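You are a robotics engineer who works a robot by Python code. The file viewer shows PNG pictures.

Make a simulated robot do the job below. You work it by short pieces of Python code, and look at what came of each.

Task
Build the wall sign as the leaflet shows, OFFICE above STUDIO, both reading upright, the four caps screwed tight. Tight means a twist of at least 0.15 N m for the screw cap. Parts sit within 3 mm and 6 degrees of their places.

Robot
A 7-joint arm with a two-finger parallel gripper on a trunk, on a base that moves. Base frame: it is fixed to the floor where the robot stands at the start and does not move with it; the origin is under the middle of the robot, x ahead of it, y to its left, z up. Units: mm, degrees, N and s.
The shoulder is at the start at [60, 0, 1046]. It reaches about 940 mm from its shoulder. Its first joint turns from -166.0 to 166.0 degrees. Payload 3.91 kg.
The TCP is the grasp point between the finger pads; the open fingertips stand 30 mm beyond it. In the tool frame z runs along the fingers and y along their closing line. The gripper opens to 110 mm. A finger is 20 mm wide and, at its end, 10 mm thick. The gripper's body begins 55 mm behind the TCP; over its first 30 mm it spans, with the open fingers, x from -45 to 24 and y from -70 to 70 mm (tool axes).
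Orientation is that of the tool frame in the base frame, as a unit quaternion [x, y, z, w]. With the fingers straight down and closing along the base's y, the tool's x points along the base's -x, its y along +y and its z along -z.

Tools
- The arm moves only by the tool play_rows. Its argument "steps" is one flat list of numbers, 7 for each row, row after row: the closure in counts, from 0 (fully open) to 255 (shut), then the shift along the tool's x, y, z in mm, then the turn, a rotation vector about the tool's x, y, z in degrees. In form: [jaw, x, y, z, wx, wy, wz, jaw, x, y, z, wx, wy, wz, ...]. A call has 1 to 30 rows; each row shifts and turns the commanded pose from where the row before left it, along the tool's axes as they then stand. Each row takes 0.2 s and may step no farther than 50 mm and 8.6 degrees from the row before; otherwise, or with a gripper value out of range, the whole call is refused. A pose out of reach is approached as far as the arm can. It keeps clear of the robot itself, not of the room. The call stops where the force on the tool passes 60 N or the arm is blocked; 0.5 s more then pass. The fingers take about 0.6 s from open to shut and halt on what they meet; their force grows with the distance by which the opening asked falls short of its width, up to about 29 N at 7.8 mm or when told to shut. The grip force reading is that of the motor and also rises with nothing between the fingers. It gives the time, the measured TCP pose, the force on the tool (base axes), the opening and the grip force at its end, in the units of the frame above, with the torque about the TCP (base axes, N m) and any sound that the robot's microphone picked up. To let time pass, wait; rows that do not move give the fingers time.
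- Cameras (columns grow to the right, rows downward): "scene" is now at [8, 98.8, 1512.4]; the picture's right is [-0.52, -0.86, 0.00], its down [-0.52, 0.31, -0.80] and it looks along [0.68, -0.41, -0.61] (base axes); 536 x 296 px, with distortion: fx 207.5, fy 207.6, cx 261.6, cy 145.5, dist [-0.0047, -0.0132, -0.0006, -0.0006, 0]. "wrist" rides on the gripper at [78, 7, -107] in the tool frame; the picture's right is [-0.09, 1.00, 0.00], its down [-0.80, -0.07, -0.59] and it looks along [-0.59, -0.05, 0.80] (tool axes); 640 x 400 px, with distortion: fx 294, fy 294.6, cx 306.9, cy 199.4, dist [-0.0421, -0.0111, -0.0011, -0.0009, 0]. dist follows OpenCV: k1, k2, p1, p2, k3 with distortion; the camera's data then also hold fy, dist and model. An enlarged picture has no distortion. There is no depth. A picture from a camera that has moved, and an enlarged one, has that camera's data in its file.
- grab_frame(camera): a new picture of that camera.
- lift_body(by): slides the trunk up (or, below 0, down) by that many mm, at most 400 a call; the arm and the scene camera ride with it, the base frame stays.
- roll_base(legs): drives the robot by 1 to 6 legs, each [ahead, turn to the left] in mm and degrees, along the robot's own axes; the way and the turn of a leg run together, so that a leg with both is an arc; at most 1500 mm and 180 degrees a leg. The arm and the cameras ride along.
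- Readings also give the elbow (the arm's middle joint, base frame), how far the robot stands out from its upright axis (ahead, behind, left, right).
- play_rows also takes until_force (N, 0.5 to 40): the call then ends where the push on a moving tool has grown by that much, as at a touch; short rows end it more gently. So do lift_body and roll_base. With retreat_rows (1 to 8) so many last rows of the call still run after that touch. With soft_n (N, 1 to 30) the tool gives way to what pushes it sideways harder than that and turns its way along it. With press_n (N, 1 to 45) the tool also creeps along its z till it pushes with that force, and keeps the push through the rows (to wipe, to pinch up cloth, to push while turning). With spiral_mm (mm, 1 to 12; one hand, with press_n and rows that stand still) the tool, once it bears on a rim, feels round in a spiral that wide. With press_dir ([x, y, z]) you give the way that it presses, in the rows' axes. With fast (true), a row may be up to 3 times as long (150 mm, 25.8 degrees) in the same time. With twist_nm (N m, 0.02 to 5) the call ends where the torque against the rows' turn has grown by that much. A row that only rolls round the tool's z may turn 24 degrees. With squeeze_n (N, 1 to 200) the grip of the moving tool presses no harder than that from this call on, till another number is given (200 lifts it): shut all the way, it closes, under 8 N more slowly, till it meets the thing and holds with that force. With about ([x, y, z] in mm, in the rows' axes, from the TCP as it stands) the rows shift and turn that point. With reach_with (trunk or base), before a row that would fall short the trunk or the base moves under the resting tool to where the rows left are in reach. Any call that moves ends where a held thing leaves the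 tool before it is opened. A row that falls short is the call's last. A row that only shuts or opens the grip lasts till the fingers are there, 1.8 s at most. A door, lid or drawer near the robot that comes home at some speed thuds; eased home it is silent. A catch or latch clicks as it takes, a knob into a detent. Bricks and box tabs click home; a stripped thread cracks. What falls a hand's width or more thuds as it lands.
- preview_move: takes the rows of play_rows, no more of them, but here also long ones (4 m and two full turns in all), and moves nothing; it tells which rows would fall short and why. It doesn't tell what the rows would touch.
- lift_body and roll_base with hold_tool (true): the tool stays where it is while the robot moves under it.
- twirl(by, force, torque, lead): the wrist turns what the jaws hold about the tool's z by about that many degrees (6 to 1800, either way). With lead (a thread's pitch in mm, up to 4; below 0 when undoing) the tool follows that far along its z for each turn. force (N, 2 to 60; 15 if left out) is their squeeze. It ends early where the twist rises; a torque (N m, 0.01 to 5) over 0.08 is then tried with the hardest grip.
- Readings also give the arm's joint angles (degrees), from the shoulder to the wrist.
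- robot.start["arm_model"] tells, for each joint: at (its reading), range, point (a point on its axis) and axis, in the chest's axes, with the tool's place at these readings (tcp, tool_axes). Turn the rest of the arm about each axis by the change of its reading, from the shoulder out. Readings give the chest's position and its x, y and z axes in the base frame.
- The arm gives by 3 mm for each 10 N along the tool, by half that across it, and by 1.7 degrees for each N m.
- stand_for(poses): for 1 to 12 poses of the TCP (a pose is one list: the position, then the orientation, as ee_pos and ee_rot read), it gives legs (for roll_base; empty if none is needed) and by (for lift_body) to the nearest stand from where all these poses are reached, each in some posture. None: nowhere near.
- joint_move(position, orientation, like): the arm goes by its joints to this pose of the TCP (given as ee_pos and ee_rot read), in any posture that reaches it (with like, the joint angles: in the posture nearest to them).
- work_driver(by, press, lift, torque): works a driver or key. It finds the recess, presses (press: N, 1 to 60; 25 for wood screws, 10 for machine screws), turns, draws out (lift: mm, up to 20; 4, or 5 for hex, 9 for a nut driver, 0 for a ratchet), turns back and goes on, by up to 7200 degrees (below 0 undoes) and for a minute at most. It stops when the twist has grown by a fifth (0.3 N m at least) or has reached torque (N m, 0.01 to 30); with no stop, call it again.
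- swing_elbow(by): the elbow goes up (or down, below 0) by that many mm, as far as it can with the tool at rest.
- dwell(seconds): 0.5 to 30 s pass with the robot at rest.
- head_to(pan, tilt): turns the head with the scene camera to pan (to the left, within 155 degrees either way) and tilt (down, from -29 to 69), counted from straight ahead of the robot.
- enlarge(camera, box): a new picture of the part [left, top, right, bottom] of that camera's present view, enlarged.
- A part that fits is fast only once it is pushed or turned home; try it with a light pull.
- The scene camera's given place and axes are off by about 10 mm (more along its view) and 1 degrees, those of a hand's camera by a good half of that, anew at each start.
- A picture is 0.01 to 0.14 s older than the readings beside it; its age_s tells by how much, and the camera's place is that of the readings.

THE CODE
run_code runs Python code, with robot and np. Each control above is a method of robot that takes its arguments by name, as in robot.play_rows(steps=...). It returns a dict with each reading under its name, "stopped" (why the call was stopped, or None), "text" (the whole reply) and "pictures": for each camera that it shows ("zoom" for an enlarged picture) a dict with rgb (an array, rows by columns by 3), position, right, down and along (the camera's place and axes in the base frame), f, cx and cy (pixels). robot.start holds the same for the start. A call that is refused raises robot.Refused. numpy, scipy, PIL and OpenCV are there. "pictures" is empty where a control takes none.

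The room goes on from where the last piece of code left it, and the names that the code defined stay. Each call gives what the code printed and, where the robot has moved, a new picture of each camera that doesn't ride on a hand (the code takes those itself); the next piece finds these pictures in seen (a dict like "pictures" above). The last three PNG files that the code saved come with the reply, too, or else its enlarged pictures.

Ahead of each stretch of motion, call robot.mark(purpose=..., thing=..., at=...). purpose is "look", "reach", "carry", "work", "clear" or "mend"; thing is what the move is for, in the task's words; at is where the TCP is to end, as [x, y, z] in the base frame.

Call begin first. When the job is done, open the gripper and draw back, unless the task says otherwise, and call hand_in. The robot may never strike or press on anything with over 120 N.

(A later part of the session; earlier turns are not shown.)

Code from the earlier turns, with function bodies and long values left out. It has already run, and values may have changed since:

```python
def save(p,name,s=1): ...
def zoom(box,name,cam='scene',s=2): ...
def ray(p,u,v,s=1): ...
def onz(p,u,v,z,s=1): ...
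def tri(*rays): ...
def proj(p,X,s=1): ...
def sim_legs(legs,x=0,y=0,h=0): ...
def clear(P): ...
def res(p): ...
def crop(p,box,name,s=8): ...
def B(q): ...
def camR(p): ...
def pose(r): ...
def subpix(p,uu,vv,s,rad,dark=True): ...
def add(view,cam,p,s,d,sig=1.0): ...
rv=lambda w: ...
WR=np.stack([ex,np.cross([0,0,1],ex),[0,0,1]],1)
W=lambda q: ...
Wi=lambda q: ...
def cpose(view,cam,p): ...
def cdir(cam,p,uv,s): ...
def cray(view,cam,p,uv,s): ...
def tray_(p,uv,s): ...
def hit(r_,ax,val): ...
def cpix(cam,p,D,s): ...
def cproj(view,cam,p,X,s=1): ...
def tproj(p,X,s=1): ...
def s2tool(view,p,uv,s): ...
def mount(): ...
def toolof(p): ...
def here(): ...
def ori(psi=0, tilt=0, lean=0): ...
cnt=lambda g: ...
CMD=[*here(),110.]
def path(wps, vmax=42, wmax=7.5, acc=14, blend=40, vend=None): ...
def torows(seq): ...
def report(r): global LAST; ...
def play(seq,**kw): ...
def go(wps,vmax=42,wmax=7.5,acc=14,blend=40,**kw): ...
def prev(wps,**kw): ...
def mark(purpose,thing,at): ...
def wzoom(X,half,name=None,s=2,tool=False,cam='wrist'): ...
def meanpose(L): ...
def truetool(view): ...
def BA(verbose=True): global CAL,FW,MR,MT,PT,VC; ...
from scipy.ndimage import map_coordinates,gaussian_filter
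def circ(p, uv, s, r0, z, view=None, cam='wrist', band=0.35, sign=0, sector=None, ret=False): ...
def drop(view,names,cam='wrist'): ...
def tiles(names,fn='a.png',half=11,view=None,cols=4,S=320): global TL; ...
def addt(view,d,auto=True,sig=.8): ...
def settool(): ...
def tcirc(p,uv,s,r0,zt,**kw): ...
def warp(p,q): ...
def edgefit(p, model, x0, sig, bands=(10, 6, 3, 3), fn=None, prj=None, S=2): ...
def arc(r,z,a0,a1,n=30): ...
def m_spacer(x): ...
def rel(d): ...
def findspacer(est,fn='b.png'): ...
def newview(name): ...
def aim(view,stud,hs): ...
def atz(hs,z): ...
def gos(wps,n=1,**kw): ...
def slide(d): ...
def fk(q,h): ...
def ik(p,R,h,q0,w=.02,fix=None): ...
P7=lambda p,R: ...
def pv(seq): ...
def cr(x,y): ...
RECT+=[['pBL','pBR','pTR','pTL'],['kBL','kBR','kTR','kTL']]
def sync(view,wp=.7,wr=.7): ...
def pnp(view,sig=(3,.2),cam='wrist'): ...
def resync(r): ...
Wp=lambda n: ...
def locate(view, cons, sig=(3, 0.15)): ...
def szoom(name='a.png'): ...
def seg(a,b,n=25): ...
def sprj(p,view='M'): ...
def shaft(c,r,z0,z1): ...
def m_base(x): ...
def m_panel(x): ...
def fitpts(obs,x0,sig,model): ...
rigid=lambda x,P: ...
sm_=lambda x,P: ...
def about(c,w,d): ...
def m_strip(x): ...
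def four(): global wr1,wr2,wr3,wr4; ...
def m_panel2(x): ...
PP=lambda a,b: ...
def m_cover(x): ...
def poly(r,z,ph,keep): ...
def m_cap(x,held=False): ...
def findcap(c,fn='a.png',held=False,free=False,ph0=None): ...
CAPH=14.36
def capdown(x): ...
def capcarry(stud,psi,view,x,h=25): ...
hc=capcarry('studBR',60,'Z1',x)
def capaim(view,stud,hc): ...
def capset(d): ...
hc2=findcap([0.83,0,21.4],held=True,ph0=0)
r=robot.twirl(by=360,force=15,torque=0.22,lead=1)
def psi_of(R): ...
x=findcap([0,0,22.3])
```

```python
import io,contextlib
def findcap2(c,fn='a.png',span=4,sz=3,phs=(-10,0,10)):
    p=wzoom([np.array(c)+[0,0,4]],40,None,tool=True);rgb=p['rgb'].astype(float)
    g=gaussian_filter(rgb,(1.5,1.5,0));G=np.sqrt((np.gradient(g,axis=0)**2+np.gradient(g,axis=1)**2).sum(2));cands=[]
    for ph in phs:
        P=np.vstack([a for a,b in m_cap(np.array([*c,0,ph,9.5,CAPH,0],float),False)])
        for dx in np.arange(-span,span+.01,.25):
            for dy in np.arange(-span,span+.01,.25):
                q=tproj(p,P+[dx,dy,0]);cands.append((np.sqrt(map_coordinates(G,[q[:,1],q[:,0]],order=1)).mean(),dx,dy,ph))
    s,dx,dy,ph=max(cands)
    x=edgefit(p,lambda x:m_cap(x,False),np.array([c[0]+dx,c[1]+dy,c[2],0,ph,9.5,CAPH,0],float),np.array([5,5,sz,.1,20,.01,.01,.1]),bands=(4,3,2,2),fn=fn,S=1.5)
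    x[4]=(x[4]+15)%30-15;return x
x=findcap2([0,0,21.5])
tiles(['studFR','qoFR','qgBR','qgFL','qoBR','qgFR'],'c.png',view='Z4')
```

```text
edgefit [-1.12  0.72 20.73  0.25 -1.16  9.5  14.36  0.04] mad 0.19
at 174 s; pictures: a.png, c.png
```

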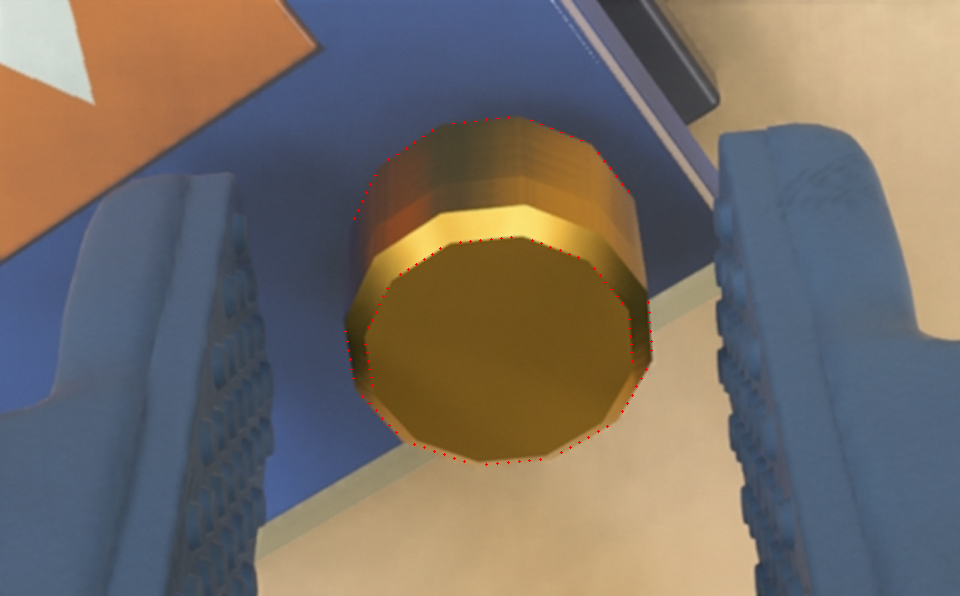

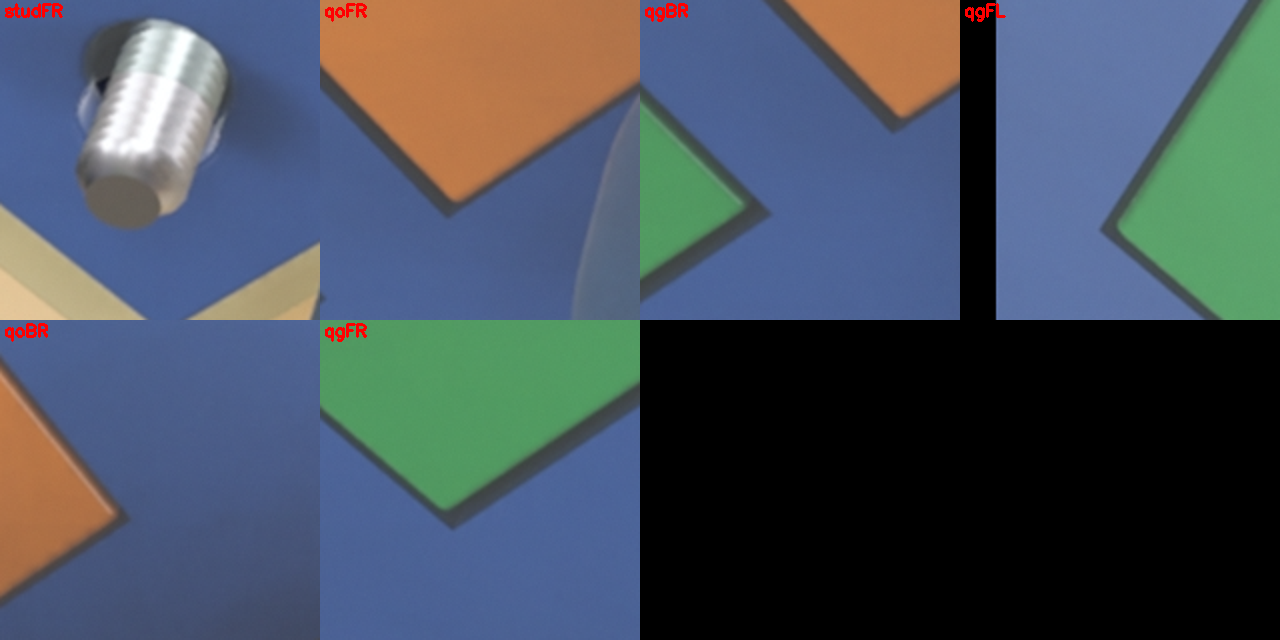

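```python
addt('Z4',{'studFR':(122,202),'qoFR':(449,219),'qgBR':(773,213),'qgFL':(1099,229),'qoBR':(131,519),'qgFR':(453,530)},auto=False)
pnp('Z4',sig=(3,.6))
def captop(view,stud,x):
    # height of the cap's top, taking it to be on the stud's axis
    t,R=truetool(view);o=t+R@MT;d=t+R@x[:3]-o;s=Wp(stud)
    k=(s-o)[:2]@d[:2]/(d[:2]@d[:2]);P=o+k*d
    print(view,'cap top',P,'off axis',(P-s)[:2],'in tool',R.T@(P-t),'free fit',t+R@x[:3]);return P
captop('Z2','studBR',hc2);captop('Z3','studBR',np.array([-0.01,-0.06,22.88]));captop('Z4','studBR',x);
```

```text
pnp [-1.    1.16  0.6 ] [ 0.7  -0.01 -0.03] {'studFR': [7.3, 3.9], 'qoFR': [0.2, -4.8], 'qgBR': [-1.0, -1.6], 'qgFL': [0.0, -1.0], 'qoBR': [-4.2, 8.0], 'qgFR': [0.9, 0.3]}
  true [ 76.16  40.76 950.07] true-cmd [-1.01  2.43  0.07] [ 0.7  -0.01 -0.03]
Z2 cap top [ 77.71  41.11 928.72] off axis [-0.37 -0.58] in tool [ 0.83 -0.01 21.5 ] free fit [ 77.73  41.1  928.77]
Z3 cap top [ 77.73  41.15 929.97] off axis [-0.35 -0.54] in tool [ 0.87 -0.   21.49] free fit [ 78.47  40.67 928.58]
Z4 cap top [ 77.71  41.09 928.92] off axis [-0.37 -0.6 ] in tool [-1.4   0.71 21.15] free fit [ 77.48  41.23 929.35]
at 174 s; pictures: none, as the robot has not moved
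```

```python
play([(rel([-1.0,0.5,0]),CMD[1],30)])
r=robot.twirl(by=1800,force=15,torque=0.22,lead=1)
print(r['text'])
resync(r);CMD[2]=r['finger_gap'];print(CMD)
print('psi',psi_of(CMD[1]))
newview('Z5')
szoom('b.png');
x=findcap2([0,0,21.5])
save(robot.grab_frame(camera='wrist')['pictures']['wrist'],'w.png',2)
```

```text
t 174.8 at [ 78.54  39.66 948.68] ee [ 77.85  39.39 949.5 ] err [ 0.26  1.39 -1.32] [-0.05 -0.01 -0.23] 
  F [-1.14 -0.04  0.2 ] T [ 0.02 -0.    0.  ] gap 30.2 grip 0.1 J [-11.9, 38.3, -37.4, 95.8, 27.6, 55.1, 83.7] elb [ -90.25 -217.98 1326.8 ] chest 1045.8
   None ["joints allow a turn about the tool's z of: [110.0, -320.0]"]
clock: 218.1
ee_pos: [748.0, -348.8, 947.7]
ee_rot: [0.815, -0.58, 0.0, 0.005]
wrist_force: [0.2, -0.9, 0.7]
mean force: [0.18, 0.11, 0.33]
ft_torque: [-0.03, 0.0, -0.02]
finger_gap: 33.8
gripper_force: 0.0
joint angles: [-10.8, 37.9, -35.5, 95.8, 26.1, 54.3, 108.3]
elbow: [980.9, -144.4, 1327.4]
trunk travel left (down, up): [-491.0, 119.0]
robot x, y, heading: [1054.4, 160.5, -108.3]
stands out: [672.0, 252.0, 258.0, 258.0]
chest position: [1054.3, 164.4, 1045.8]
chest axes: [[-0.3111, -0.9504, -0.0001], [0.9504, -0.3111, -0.0001], [0.0, -0.0001, 1.0]]
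head pan, tilt: [-11.9, 45.1]
fingers rolled: 891.0
strokes: 8
stopped: it turns too hard, or the strokes slip, at about 0.21 N m
t 218.1 at [ 77.34  39.44 948.1 ] ee [ 77.96  41.42 947.7 ] err [-0.31 -0.99  0.2 ] [-0.06  0.02  0.01] 
  F [-0.46  0.8   0.7 ] T [ 0.03  0.01 -0.02] gap 33.8 grip 0.0 J [-10.8, 37.9, -35.5, 95.8, 26.1, 54.3, 108.3] elb [ -83.8  -222.88 1327.4 ] chest 1045.8
   it turns too hard, or the strokes slip, at about 0.21 N m ['mean force: [0.18, 0.11, 0.33]', 'fingers rolled: 891.0', 'strokes: 8', 'stopped: it turns too hard, or the strokes slip, at about 0.21 N m']
[array([ 77.65,  40.43, 947.9 ]), array([[-0.59,  0.8 ,  0.  ],
       [ 0.8 ,  0.59,  0.01],
       [ 0.01,  0.01, -1.  ]]), 33.8]
psi -143.60241736970934
  edgefit [ -0.77   0.01  21.6    0.06 -14.95   9.5   14.36   0.06] mad 0.20
at 218 s; pictures: scene, b.png, a.png, w.png
```

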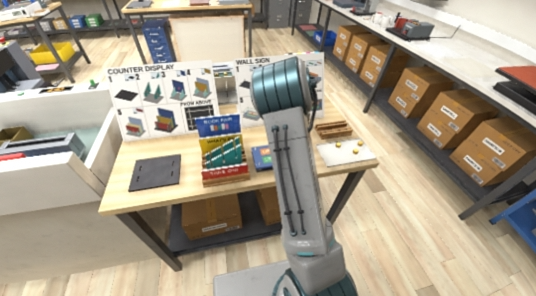

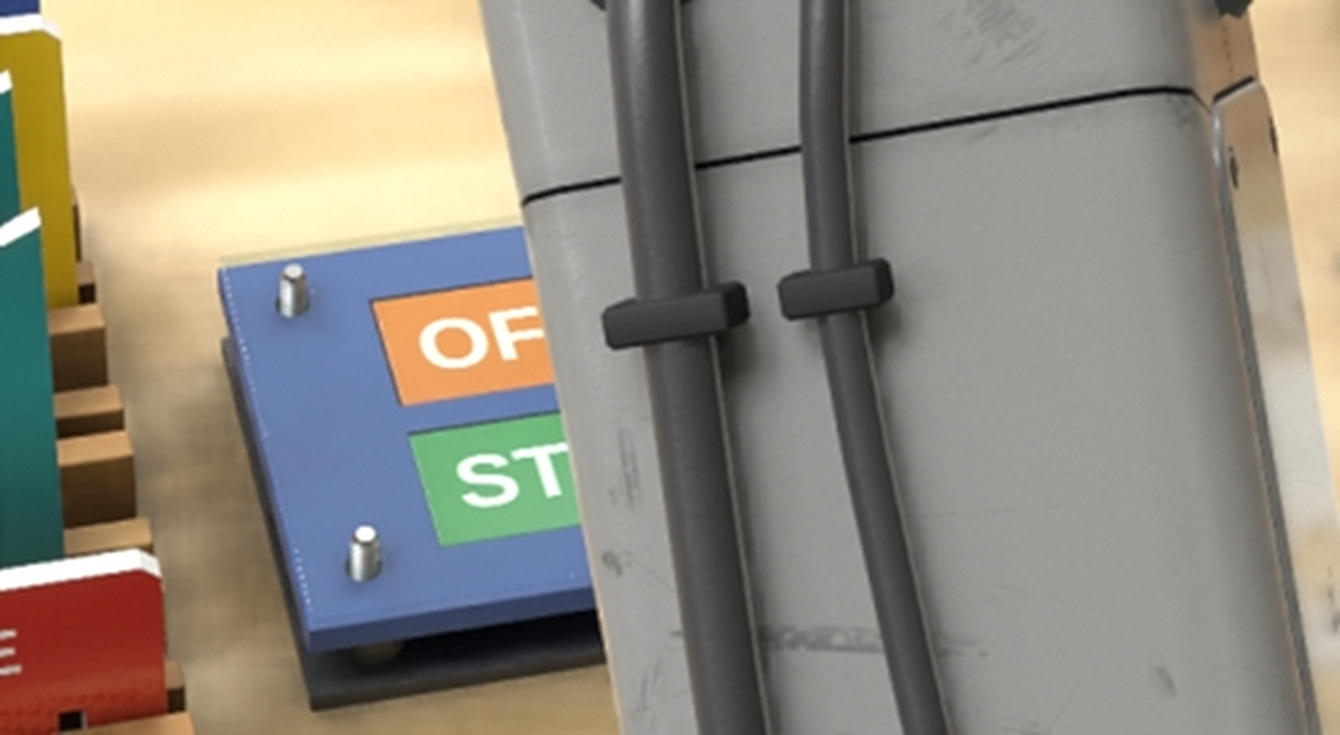

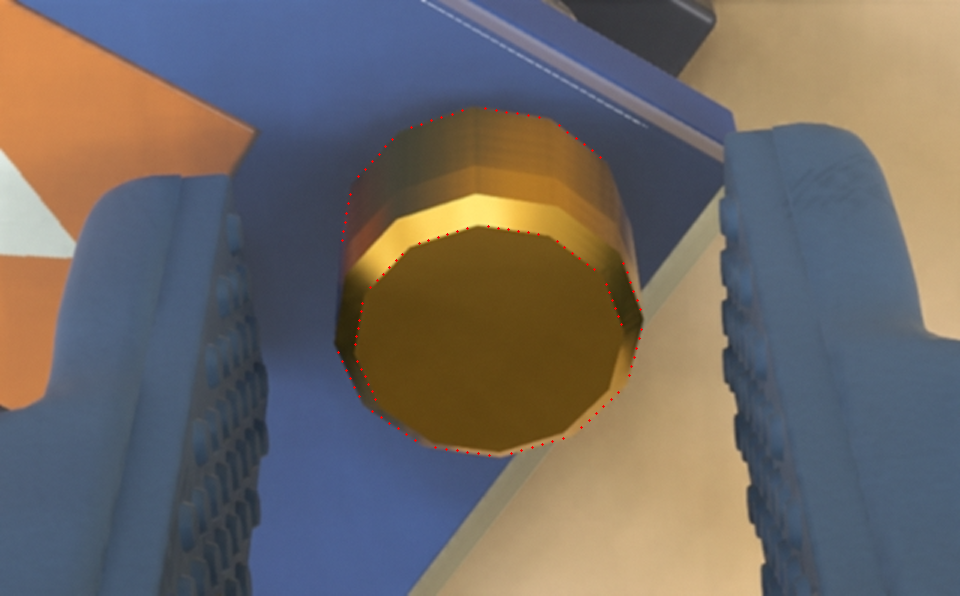

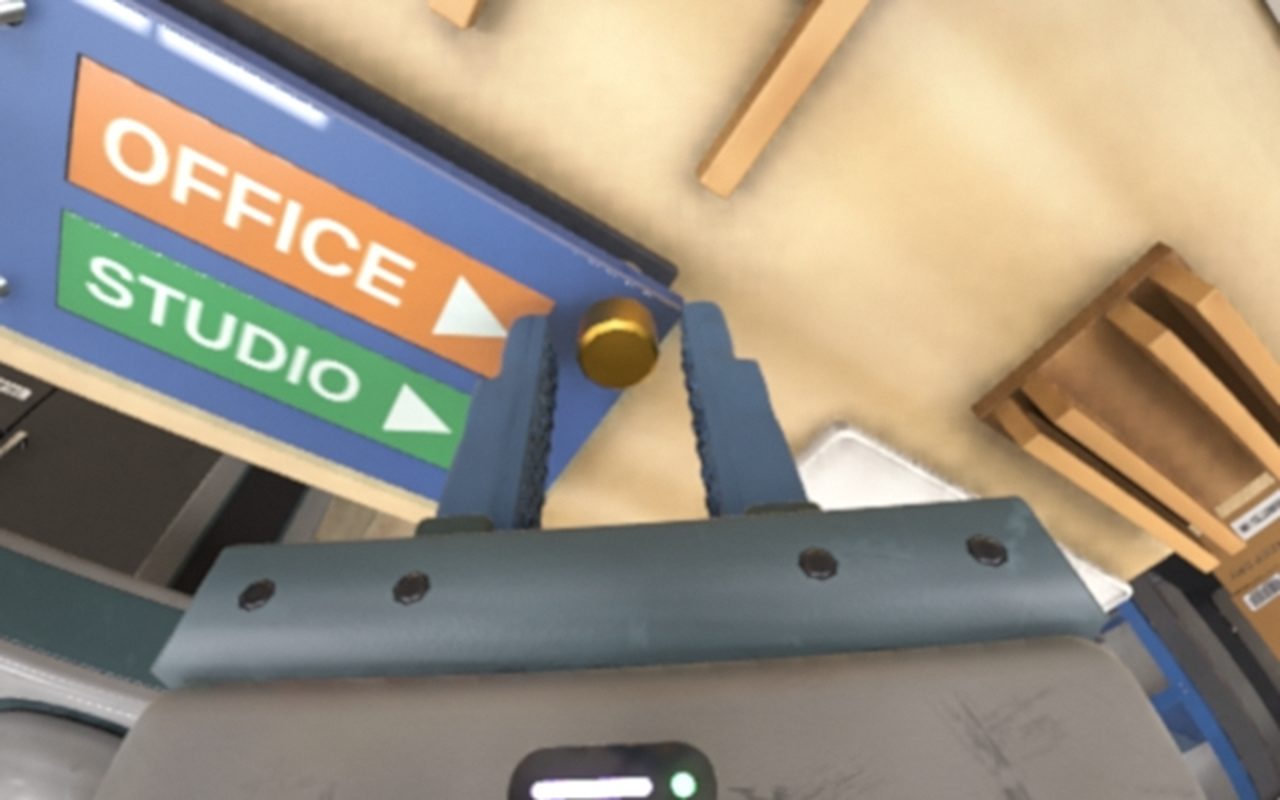

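```python
p=rel([-0.6,0,0]);R=CMD[1]
r=play([(p,R,0)],squeeze_n=200)
def tq(n=3):
    T=[]
    for i in range(n):
        r=robot.dwell(seconds=.5);T.append(np.array(r['ft_torque'])@WR)
    print('T',np.array(T)[:,2],'F',np.array(r['mean force'])@WR);return np.mean(T,0)
r=play([(p,R@rv([0,0,a]),0) for a in (3,6,9,12,15,18)],twist_nm=0.25)
tq(2)
x2=findcap([0,0,21.6],held=True);print(x2);szoom('b.png');
```

```text
t 218.7 at [ 77.36  39.48 948.01] ee [ 77.96  41.42 947.6 ] err [-0.65 -0.46  0.11] [0.01 0.04 0.03] 
  F [-0.51  2.98  0.2 ] T [ 0.03  0.01 -0.04] gap 20.8 grip 29.3 J [-10.7, 37.8, -35.5, 95.9, 26.1, 54.2, 108.2] elb [ -83.8  -222.88 1327.4 ] chest 1045.8
   None ["joints allow a turn about the tool's z of: [90.0, -340.0]"]
t 220.6 at [ 77.72  39.24 948.48] ee [ 78.24  41.19 947.6 ] err [-0.29 -0.7   0.58] [0.2  0.24 0.63] 
  F [-2.88 -1.84 -0.6 ] T [-0.02  0.1   0.14] gap 21.1 grip 29.3 J [-13.1, 39.0, -39.3, 95.9, 29.6, 55.2, 123.1] elb [ -92.9  -216.18 1322.9 ] chest 1045.8
   None ["joints allow a turn about the tool's z of: [70.0, -360.0]"]
T [0.08 0.02] F [-2.78 -0.02  0.24]
  edgefit [-0.63  0.01 21.47 -0.09 -1.75  9.5  14.36  0.05] mad 0.14
[-0.63  0.01 21.47 -0.09 -1.75  9.5  14.36  0.05]
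at 222 s; pictures: scene, a.png, b.png
```

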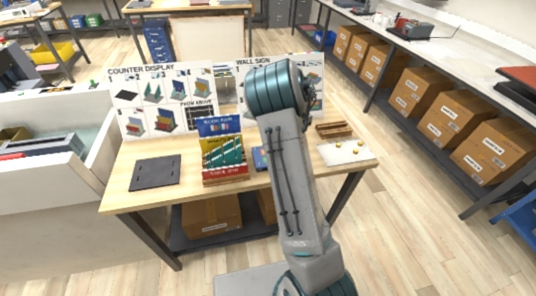

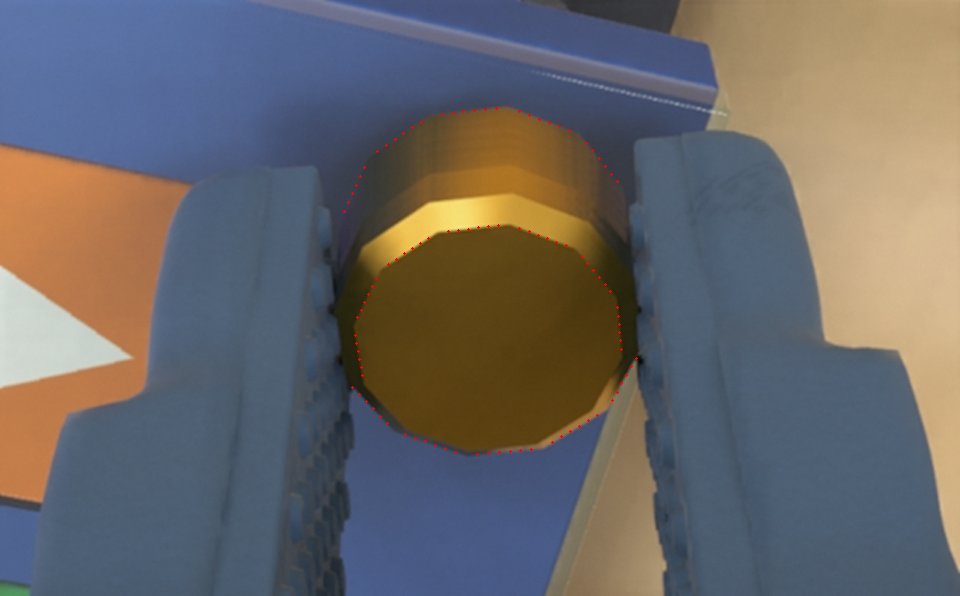

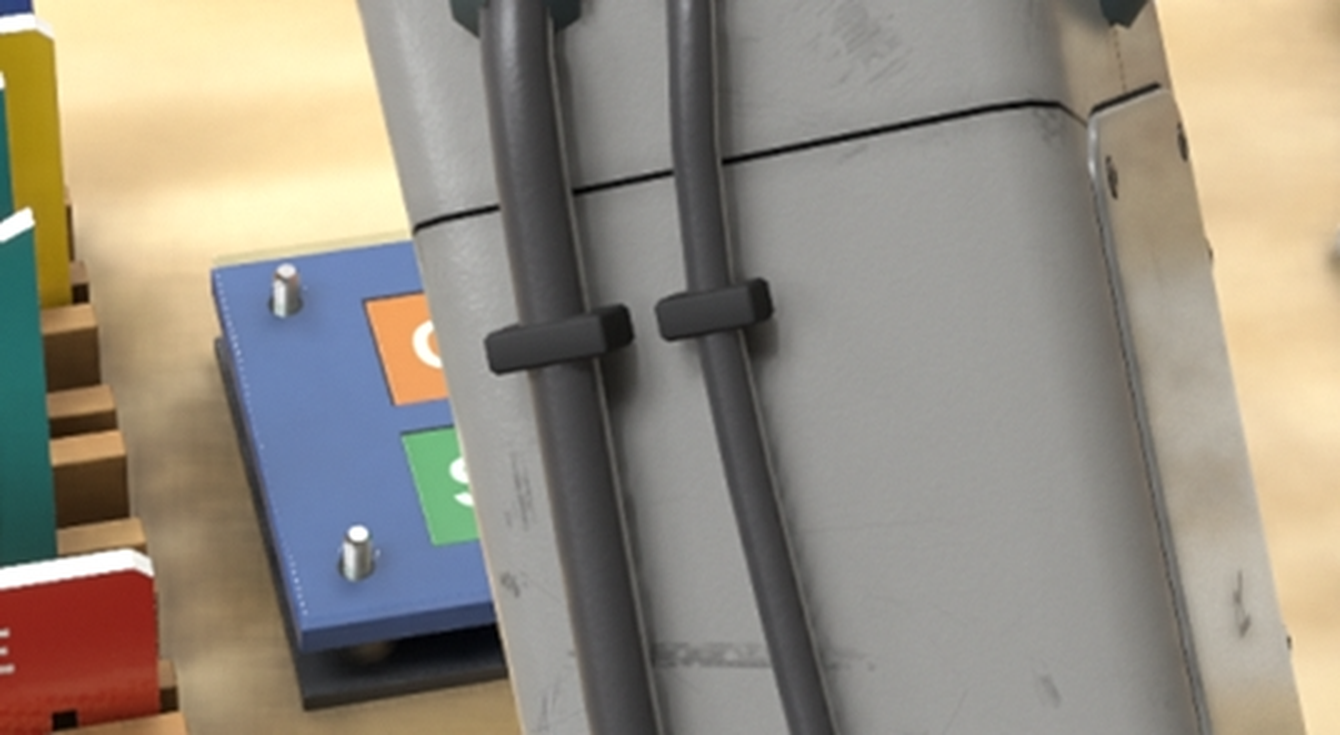

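```python
p,R=CMD[0].copy(),CMD[1]
mark('clear','screw cap',p+[0,0,30])
play([(p,R,32)])
hov=Wp('cap2b')+[0,0,46]
mark('reach','screw cap',hov-[0,0,24])
gos([(p+[0,0,42],R,32,24),(hov+[0,0,22],ori(-85),32,20),(hov,ori(-85),32)],acc=11)
x=findcap([0,0,46.5]);print(x)
save(robot.grab_frame(camera='wrist')['pictures']['wrist'],'w.png',2);szoom('b.png');
```

```text
t 222.1 at [ 79.64  39.36 948.17] ee [ 79.72  39.45 949.4 ] err [ 1.63 -0.58  0.27] [0.09 0.04 0.17] 
  F [ 0.26  0.5  -0.9 ] T [ 0.   -0.01  0.04] gap 32.1 grip 0.2 J [-13.2, 39.1, -39.6, 95.9, 29.4, 55.2, 123.6] elb [ -96.58 -216.8  1321.6 ] chest 1045.8
   None ['mean force: [0.98, 0.02, -0.09]', "joints allow a turn about the tool's z of: [70.0, -360.0]"]
t 225.5 at [332.44 -36.78 939.47] ee [331.89 -38.43 941.4 ] err [ 2.48  1.04 -1.93] [-0.08 -0.2   0.15] 
  F [-0.11 -0.66  0.  ] T [-0.01  0.01  0.03] gap 32.1 grip 0.0 J [26.6, 43.1, -22.5, 82.4, 17.7, 58.0, 31.1] elb [  81.18 -233.19 1301.8 ] chest 1045.8
   None ["joints allow a turn about the tool's z of: [160.0, -250.0]"]
  edgefit [ 0.59 -0.15 43.6   0.38 -5.65  9.5  14.36 -0.05] mad 0.16
[ 0.59 -0.15 43.6   0.38 -5.65  9.5  14.36 -0.05]
at 225 s; pictures: scene, a.png, w.png, b.png
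```

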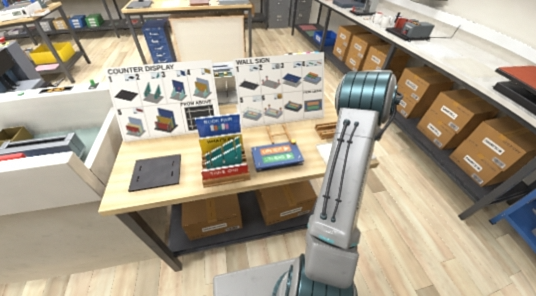

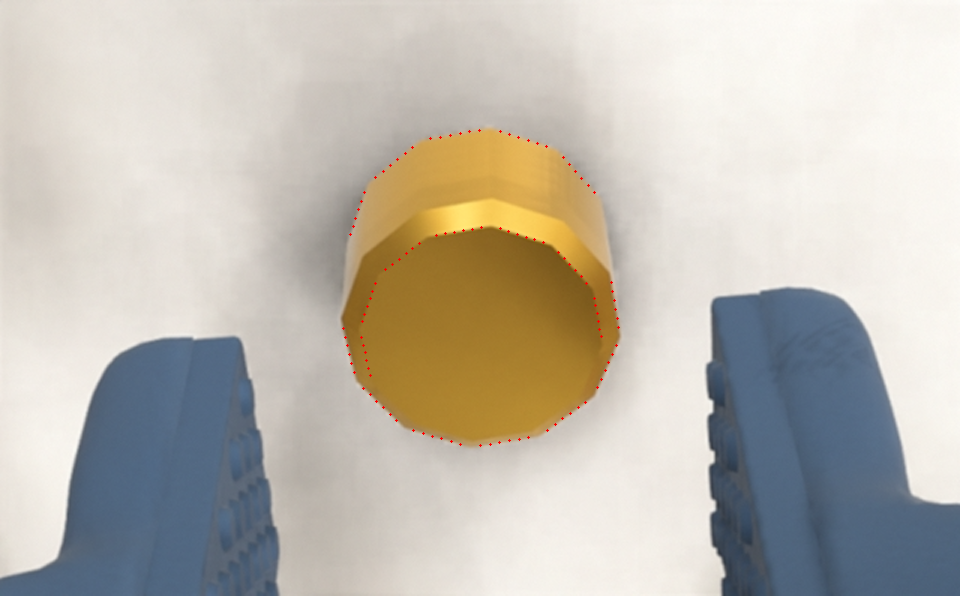

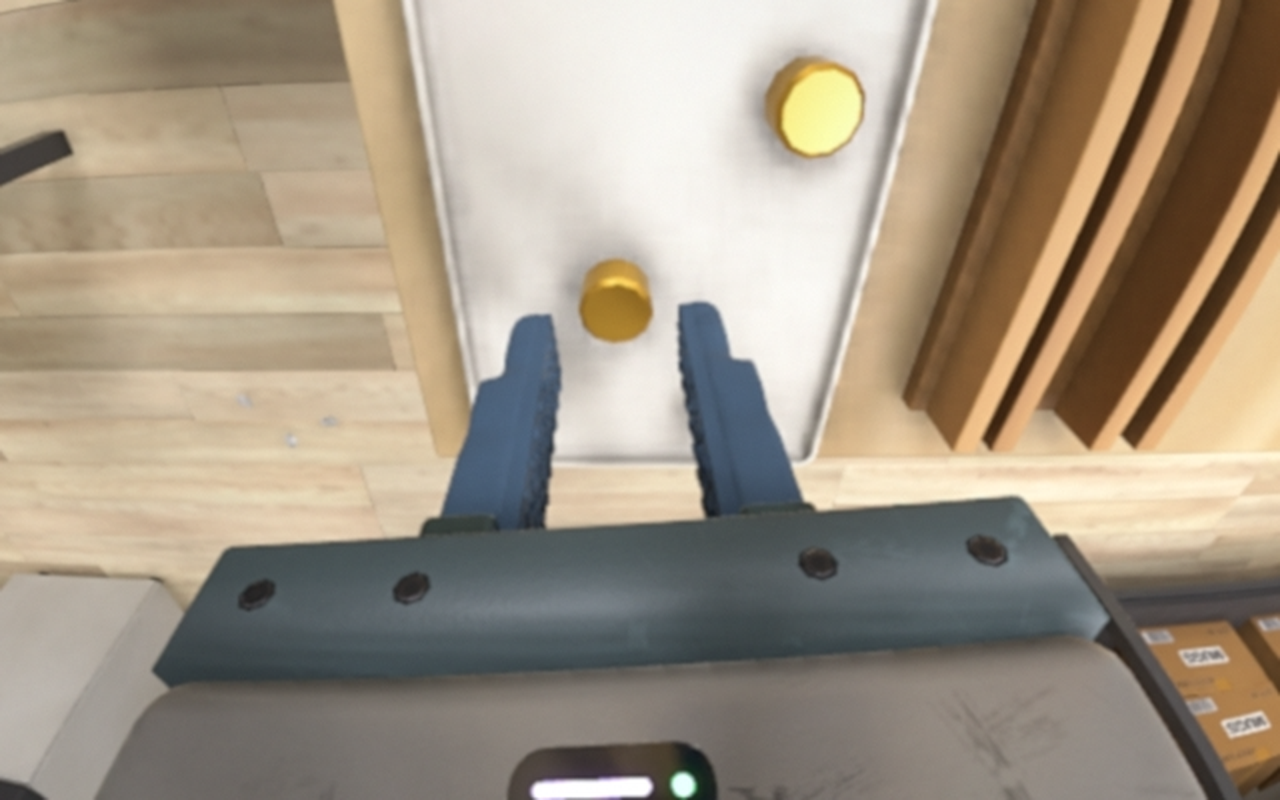

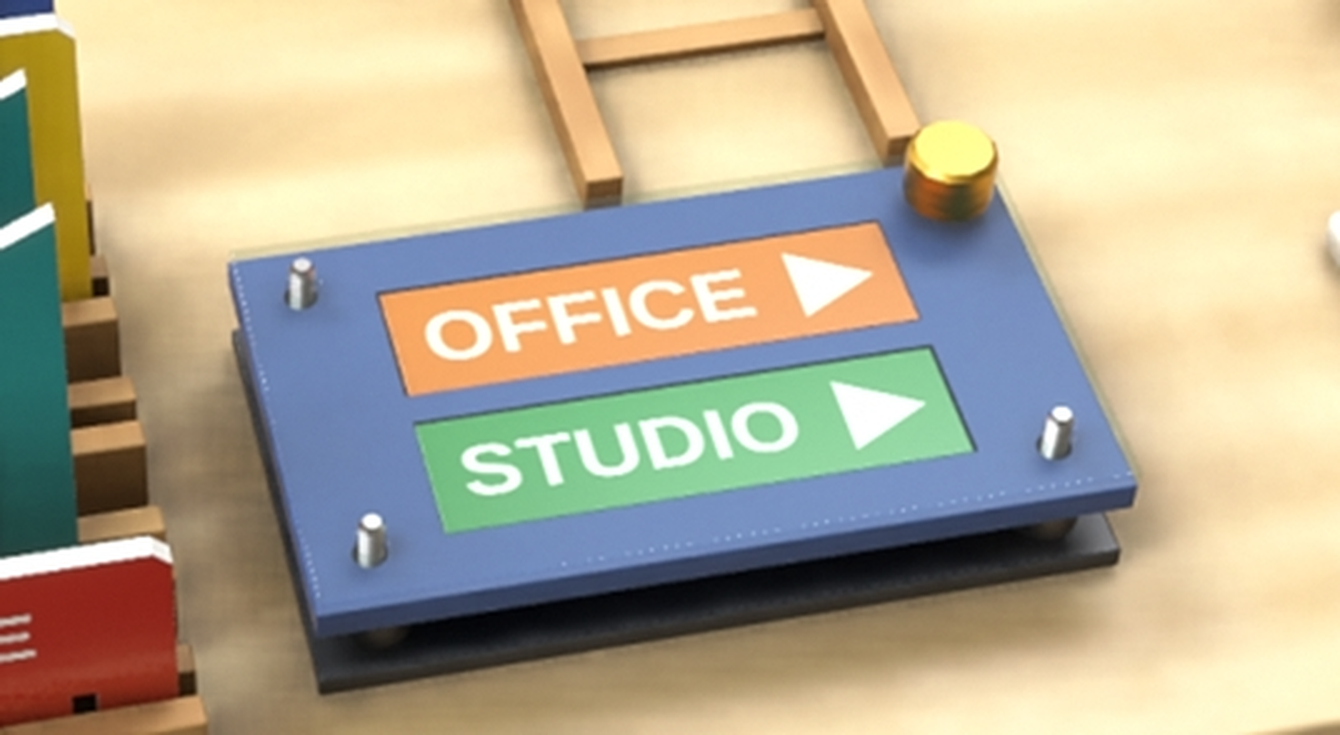

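```python
x[0]-=.36;x[2]+=.7
x=capdown(x);print(x)
```

```text
t 226.7 at [331.13 -37.15 918.05] ee [329.92 -37.16 918.5 ] err [ 1.39  0.84 -1.06] [-0.14 -0.13  0.12] 
  F [-0.73 -0.33 -0.1 ] T [0.02 0.02 0.  ] gap 29.0 grip 0.1 J [27.6, 44.4, -20.6, 83.5, 17.2, 55.3, 25.7] elb [  86.39 -230.74 1294.9 ] chest 1045.8
   None ["joints allow a turn about the tool's z of: [170.0, -240.0]"]
  edgefit [-0.01 -0.81 23.04  0.52 -0.04  9.5  14.36 -0.09] mad 0.17
[-0.01 -0.81 23.04  0.52 -0.04  9.5  14.36 -0.09]
at 227 s; pictures: scene, a.png
```

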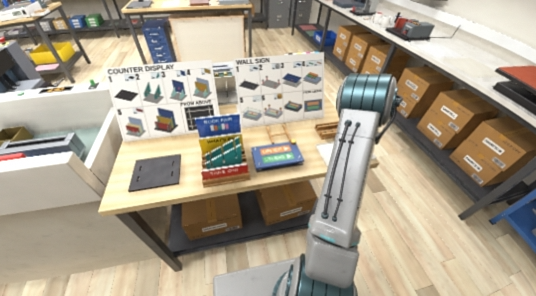

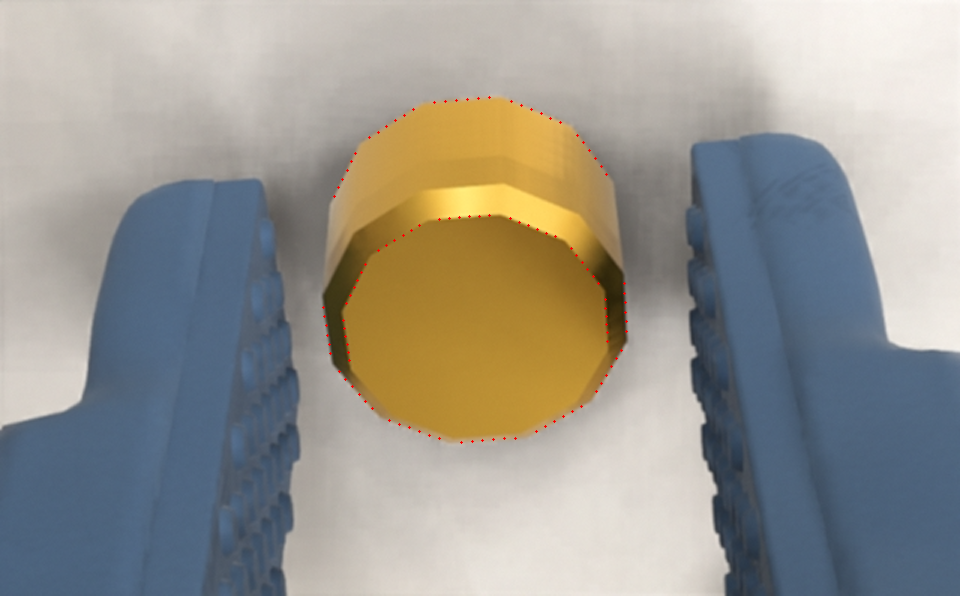

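```python
p0=robot.grab_frame(camera='wrist')['pictures']['wrist']
def vis(stud,psi,h=25):
    R=ori(psi);t=Wp(stud)+[0,0,CAPH+h+22]
    print(stud,psi,{n:(2*tproj(p0,(R.T@(Wp(n)-t))[None])[0]).round().astype(int).tolist() for n in RECT[0]+['qoFR','qoBR','qgFR','qgFL','qoFL']})
for ps in (-60,-40,-20,0): vis('studFR',ps)
for ps in (70,90,110,130): vis('studBL',ps);vis('studFL',ps)
```

```text
studFR -60 {'studFL': [938, -321], 'studFR': [616, 289], 'studBR': [822, 377], 'studBL': [1189, -111], 'qoFR': [757, 278], 'qoBR': [835, 317], 'qgFR': [644, 226], 'qgFL': [895, -255], 'qoFL': [1032, -148]}
studFR -40 {'studFL': [1107, -148], 'studFR': [616, 289], 'studBR': [767, 427], 'studBL': [1214, 114], 'qoFR': [741, 320], 'qoBR': [793, 377], 'qgFR': [659, 238], 'qgFL': [1031, -96], 'qoFL': [1095, 41]}
studFR -20 {'studFL': [1158, 64], 'studFR': [616, 289], 'studBR': [702, 459], 'studBL': [1146, 305], 'qoFR': [712, 354], 'qoBR': [738, 419], 'qgFR': [669, 254], 'qgFL': [1075, 84], 'qoFL': [1078, 215]}
studFR 0 {'studFL': [1121, 252], 'studFR': [616, 289], 'studBR': [633, 473], 'studBL': [1039, 443], 'qoFR': [675, 377], 'qoBR': [675, 444], 'qgFR': [672, 272], 'qgFL': [1050, 245], 'qoFL': [1012, 353]}
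studBL 70 {'studFL': [872, 181], 'studFR': [632, -241], 'studBR': [292, -326], 'studBL': [616, 289], 'qoFR': [492, -343], 'qoBR': [358, -268], 'qgFR': [670, -397], 'qgFL': [842, 118], 'qoFL': [704, 179]}
studFL 70 {'studFL': [616, 289], 'studFR': [292, -326], 'studBR': [33, -117], 'studBL': [408, 378], 'qoFR': [200, -146], 'qoBR': [106, -70], 'qgFR': [342, -252], 'qgFL': [590, 231], 'qoFL': [476, 283]}
studBL 90 {'studFL': [873, 269], 'studFR': [882, -287], 'studBR': [549, -397], 'studBL': [616, 289], 'qoFR': [732, -343], 'qoBR': [577, -338], 'qgFR': [915, -325], 'qgFL': [865, 204], 'qoFL': [729, 215]}
studFL 90 {'studFL': [616, 289], 'studFR': [549, -397], 'studBR': [213, -278], 'studBL': [369, 309], 'qoFR': [362, -300], 'qoBR': [226, -264], 'qgFR': [554, -332], 'qgFL': [607, 225], 'qoFL': [475, 237]}
studBL 110 {'studFL': [845, 345], 'studFR': [1121, -210], 'studBR': [817, -372], 'studBL': [616, 289], 'qoFR': [937, -238], 'qoBR': [805, -300], 'qgFR': [1082, -160], 'qgFL': [854, 286], 'qoFL': [739, 255]}
studFL 110 {'studFL': [616, 289], 'studFR': [817, -371], 'studBR': [480, -263], 'studBL': [355, 226], 'qoFR': [594, -363], 'qoBR': [447, -380], 'qgFR': [783, -305], 'qgFL': [626, 225], 'qoFL': [492, 190]}
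studBL 130 {'studFL': [796, 404], 'studFR': [1217, 2], 'studBR': [1037, -244], 'studBL': [616, 289], 'qoFR': [1057, -67], 'qoBR': [978, -169], 'qgFR': [1138, 46], 'qgFL': [819, 355], 'qoFL': [733, 294]}
studFL 130 {'studFL': [616, 289], 'studFR': [1037, -244], 'studBR': [712, -254], 'studBL': [374, 135], 'qoFR': [830, -316], 'qoBR': [707, -392], 'qgFR': [962, -183], 'qgFL': [643, 232], 'qoFL': [527, 151]}
at 227 s; pictures: none, as the robot has not moved
```

```python
hc=capcarry('studFR',-10,'Z6',x);print(hc)
tiles(['studFL','studFR','studBL','qgFL'],'c.png',view='Z6')
save(robot.grab_frame(camera='wrist')['pictures']['wrist'],'w.png',2)
```

```text
t 228.0 at [330.95 -37.95 919.94] ee [331.55 -37.7  920.  ] err [1.21 0.04 0.83] [-0.12 -0.11  0.15] 
  F [ 0.18 -0.57 -0.5 ] T [-0.01 -0.    0.01] gap 20.8 grip 17.4 J [27.6, 44.3, -20.6, 83.4, 17.2, 55.4, 25.8] elb [  86.39 -230.74 1294.9 ] chest 1045.8
   None ['mean force: [-0.1, 0.04, 0.13]', "joints allow a turn about the tool's z of: [170.0, -240.0]"]
t 231.4 at [ 79.09 -38.62 979.63] ee [ 78.63 -38.59 979.6 ] err [ 1.1  -0.25 -0.54] [0.21 0.12 0.03] 
  F [-1.58  0.03 -0.5 ] T [-0.01 -0.01  0.01] gap 20.8 grip 18.2 J [12.9, 21.3, -4.9, 109.9, 2.5, 48.8, -9.9] elb [ -19.66 -309.35 1387.1 ] chest 1045.8
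   None ["joints allow a turn about the tool's z of: [230.0, -220.0]"]
  edgefit [-0.98 -0.07 23.29  1.32  0.11  9.63 14.36 -0.08] mad 0.18
[-0.98 -0.07 23.29  1.32  0.11  9.63 14.36 -0.08]
at 231 s; pictures: scene, a.png, c.png, w.png
```

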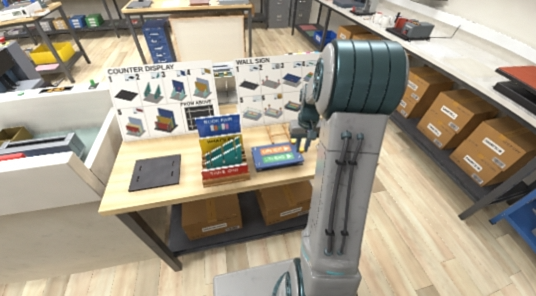

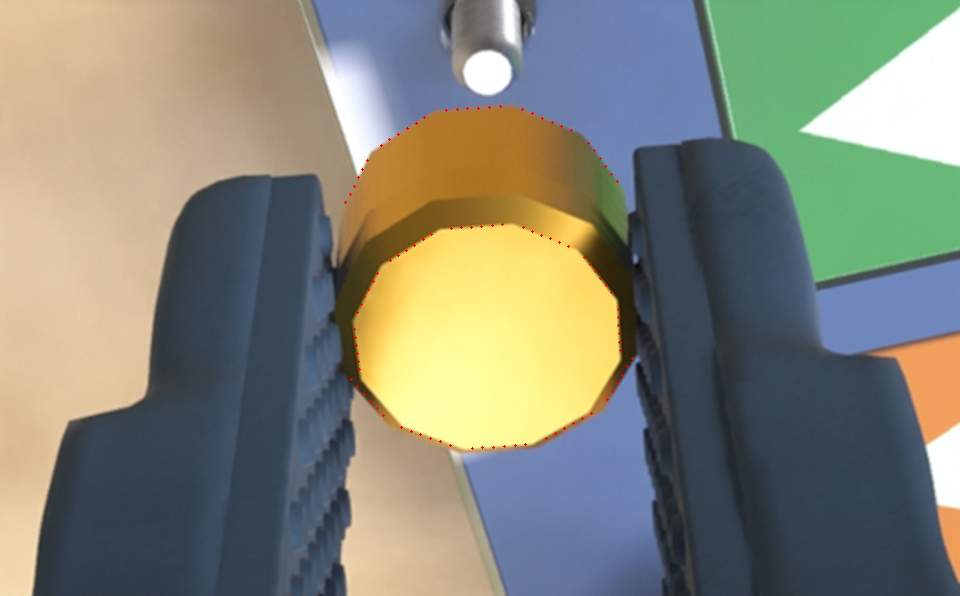

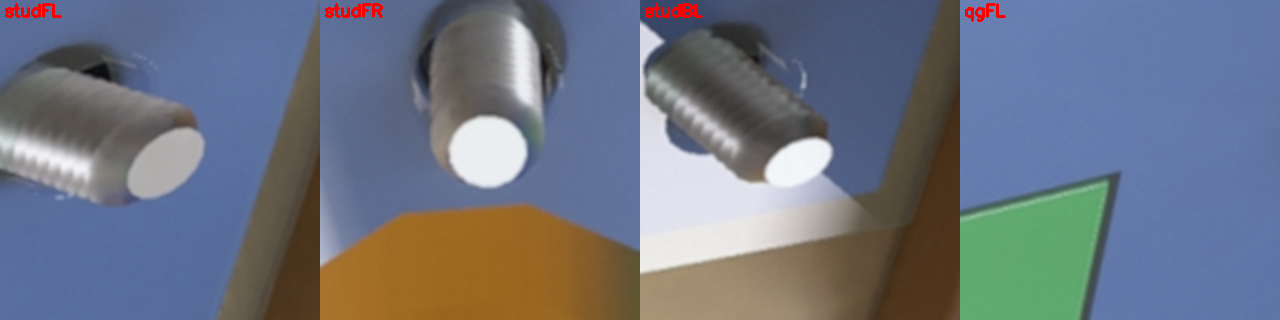

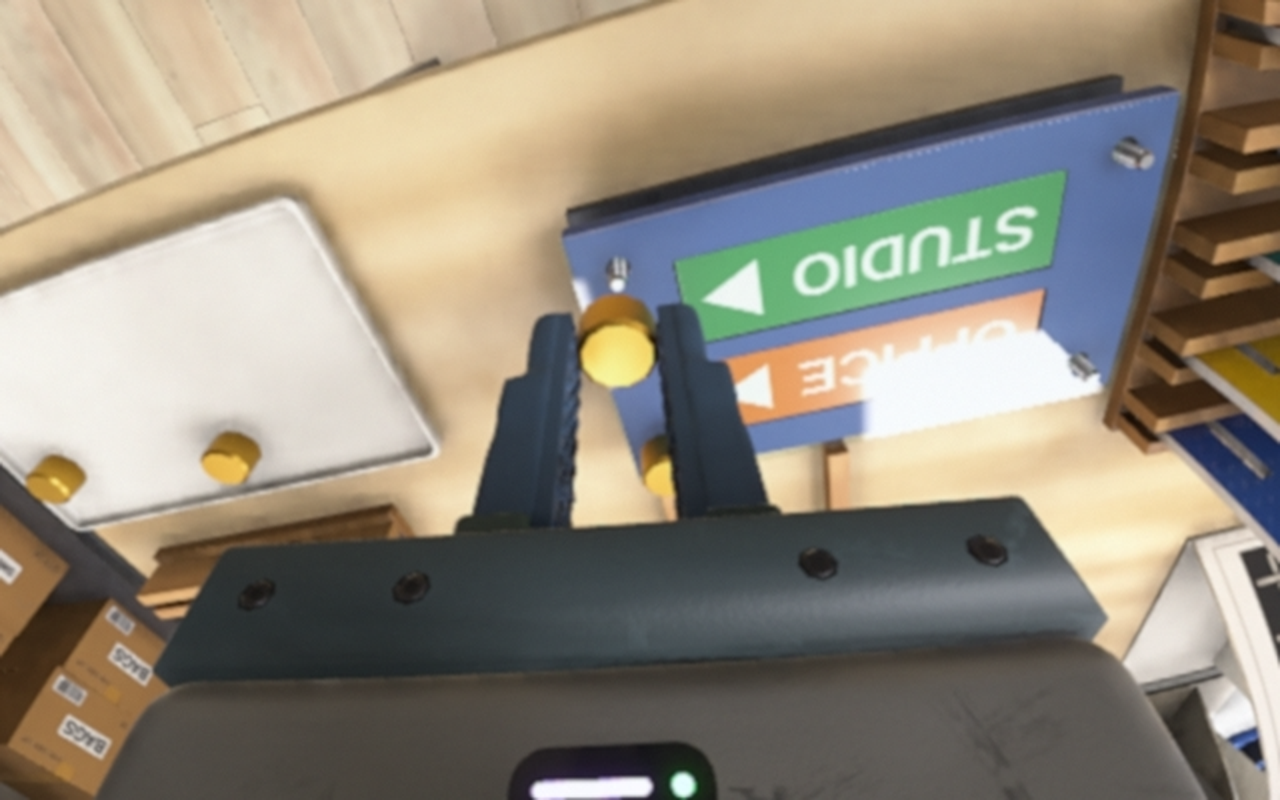

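```python
addt('Z6',{'studFL':(166,163),'studFR':(488,151),'studBL':(798,162)});addt('Z6',{'qgFL':(1122,170)},auto=False,sig=2)
pnp('Z6')
hc=np.array([-0.45,-0.04,22.4,0.7,0,9.5,CAPH,0])
d=capaim('Z6','studFR',hc)
```

```text
circ [580 439] [579.34 439.04] r 2.03 mad 0.02 [-81.71 -38.42 917.8 ]
  circ [652 395] [651.49 395.39] r 2.03 mad 0.01 [ 78.26 -39.09 917.77]
  circ [608 402] [608.33 402.03] r 2.03 mad 0.03 [-81.44  41.51 917.76]
  pnp [0.53 0.1  0.26] [ 0.05 -0.05  0.22] {'studFL': [-0.5, 0.4], 'studFR': [-0.0, 0.1], 'studBL': [0.2, 0.1], 'qgFL': [0.7, -2.0]}
  true [ 78.6  -38.19 980.33] true-cmd [0.61 0.18 0.16] [ 0.17 -0.01  0.17]
cap to stud [ -0.7   -0.54 -25.8 ]
at 231 s; pictures: none, as the robot has not moved
```

```python
sync('Z6',1,.5);d[0]*=.8
q0=capset(d)
newview('Z7')
h2=findcap([hc[0],0,hc[2]],held=True,ph0=0)
tiles(['studFL','studBL','qgFR','qgFL'],'c.png',view='Z7')
```

```text
t 233.9 at [ 79.94 -39.04 952.52] ee [ 76.83 -38.52 953.1 ] err [ 1.91 -0.32  6.  ] [ 0.08  0.   -0.22] 
  F [ 0.13 -0.07  0.7 ] T [-0.01 -0.01  0.  ] gap 20.8 grip 17.6 J [13.0, 23.7, -4.7, 111.5, 2.8, 44.7, -10.1] elb [ -14.59 -296.67 1378.2 ] chest 1045.8
   stopped in row 10: the force on the tool changed by as much as was asked; the commanded pose now lies on the row's line, as far along as the tool got ["joints allow a turn about the tool's z of: [230.0, -220.0]", "stopped in row 10: the force on the tool changed by as much as was asked; the commanded pose now lies on the row's line, as far along as the tool got"]
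  resynced
sank below the stud tip by about 2.003893250842907
  edgefit [ 0.07 -0.02 21.86  0.51 -0.23  9.51 14.36  0.06] mad 0.16
at 234 s; pictures: scene, a.png, c.png
```

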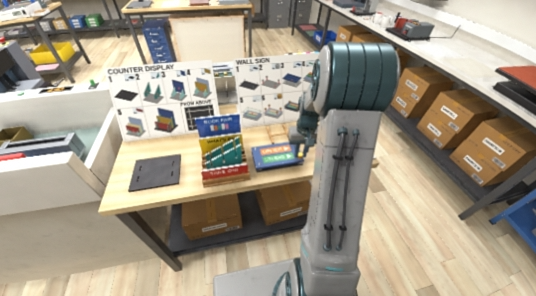

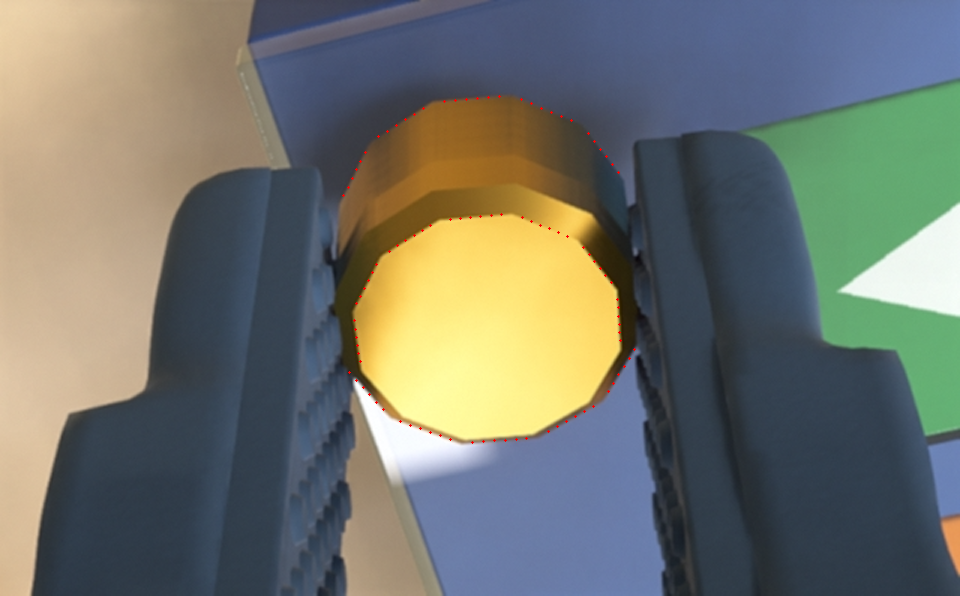

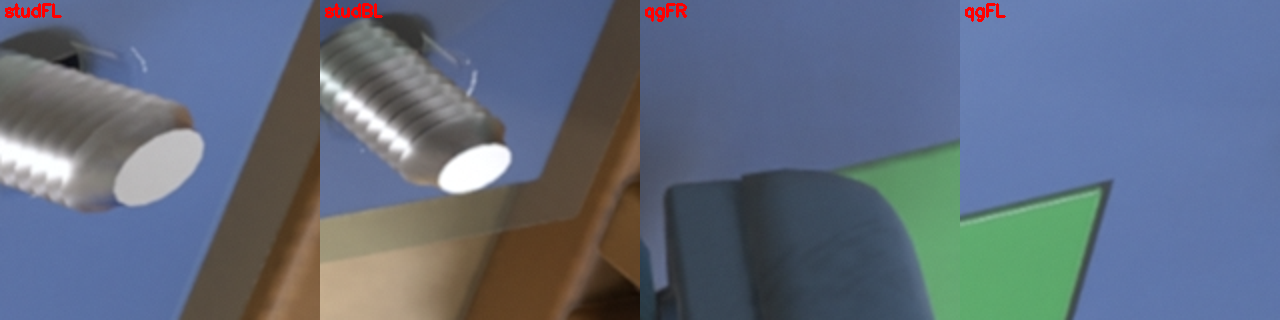

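```python
mark('work','screw cap',CMD[0]-[0,0,4])
def tw(by,view,force=15,torque=0.22):
    t0=LAST['clock'];r=robot.twirl(by=by,force=force,torque=torque,lead=1)
    resync(r);CMD[2]=r['finger_gap'];print('psi',psi_of(CMD[1]),'took',r['clock']-t0,CMD[0])
    newview(view);szoom('b.png');x=findcap2([0,0,21.8])
    save(robot.grab_frame(camera='wrist')['pictures']['wrist'],'w.png',2);return x
x=tw(1270,'Z8')
```

```text
t 277.9 at [ 78.97 -39.84 949.92] ee [ 78.84 -40.62 950.8 ] err [ 0.06  0.39 -0.44] [-0.05  0.04  0.07] 
  F [-1.12  0.91 -0.1 ] T [ 0.    0.05 -0.01] gap 33.1 grip 0.1 J [-20.7, 31.8, -48.4, 112.1, 32.0, 49.8, 155.3] elb [-110.08 -261.   1358.2 ] chest 1045.8
   None ['mean force: [0.09, 0.57, 0.19]', 'fingers rolled: 1270.0', 'strokes: 8']
psi 158.91704060638398 took 43.99999999999997 [ 78.9  -40.23 950.36]
  edgefit [-0.64  0.13 23.69 -0.01 -1.26  9.5  14.36 -0.58] mad 0.17
at 278 s; pictures: scene, b.png, a.png, w.png
```

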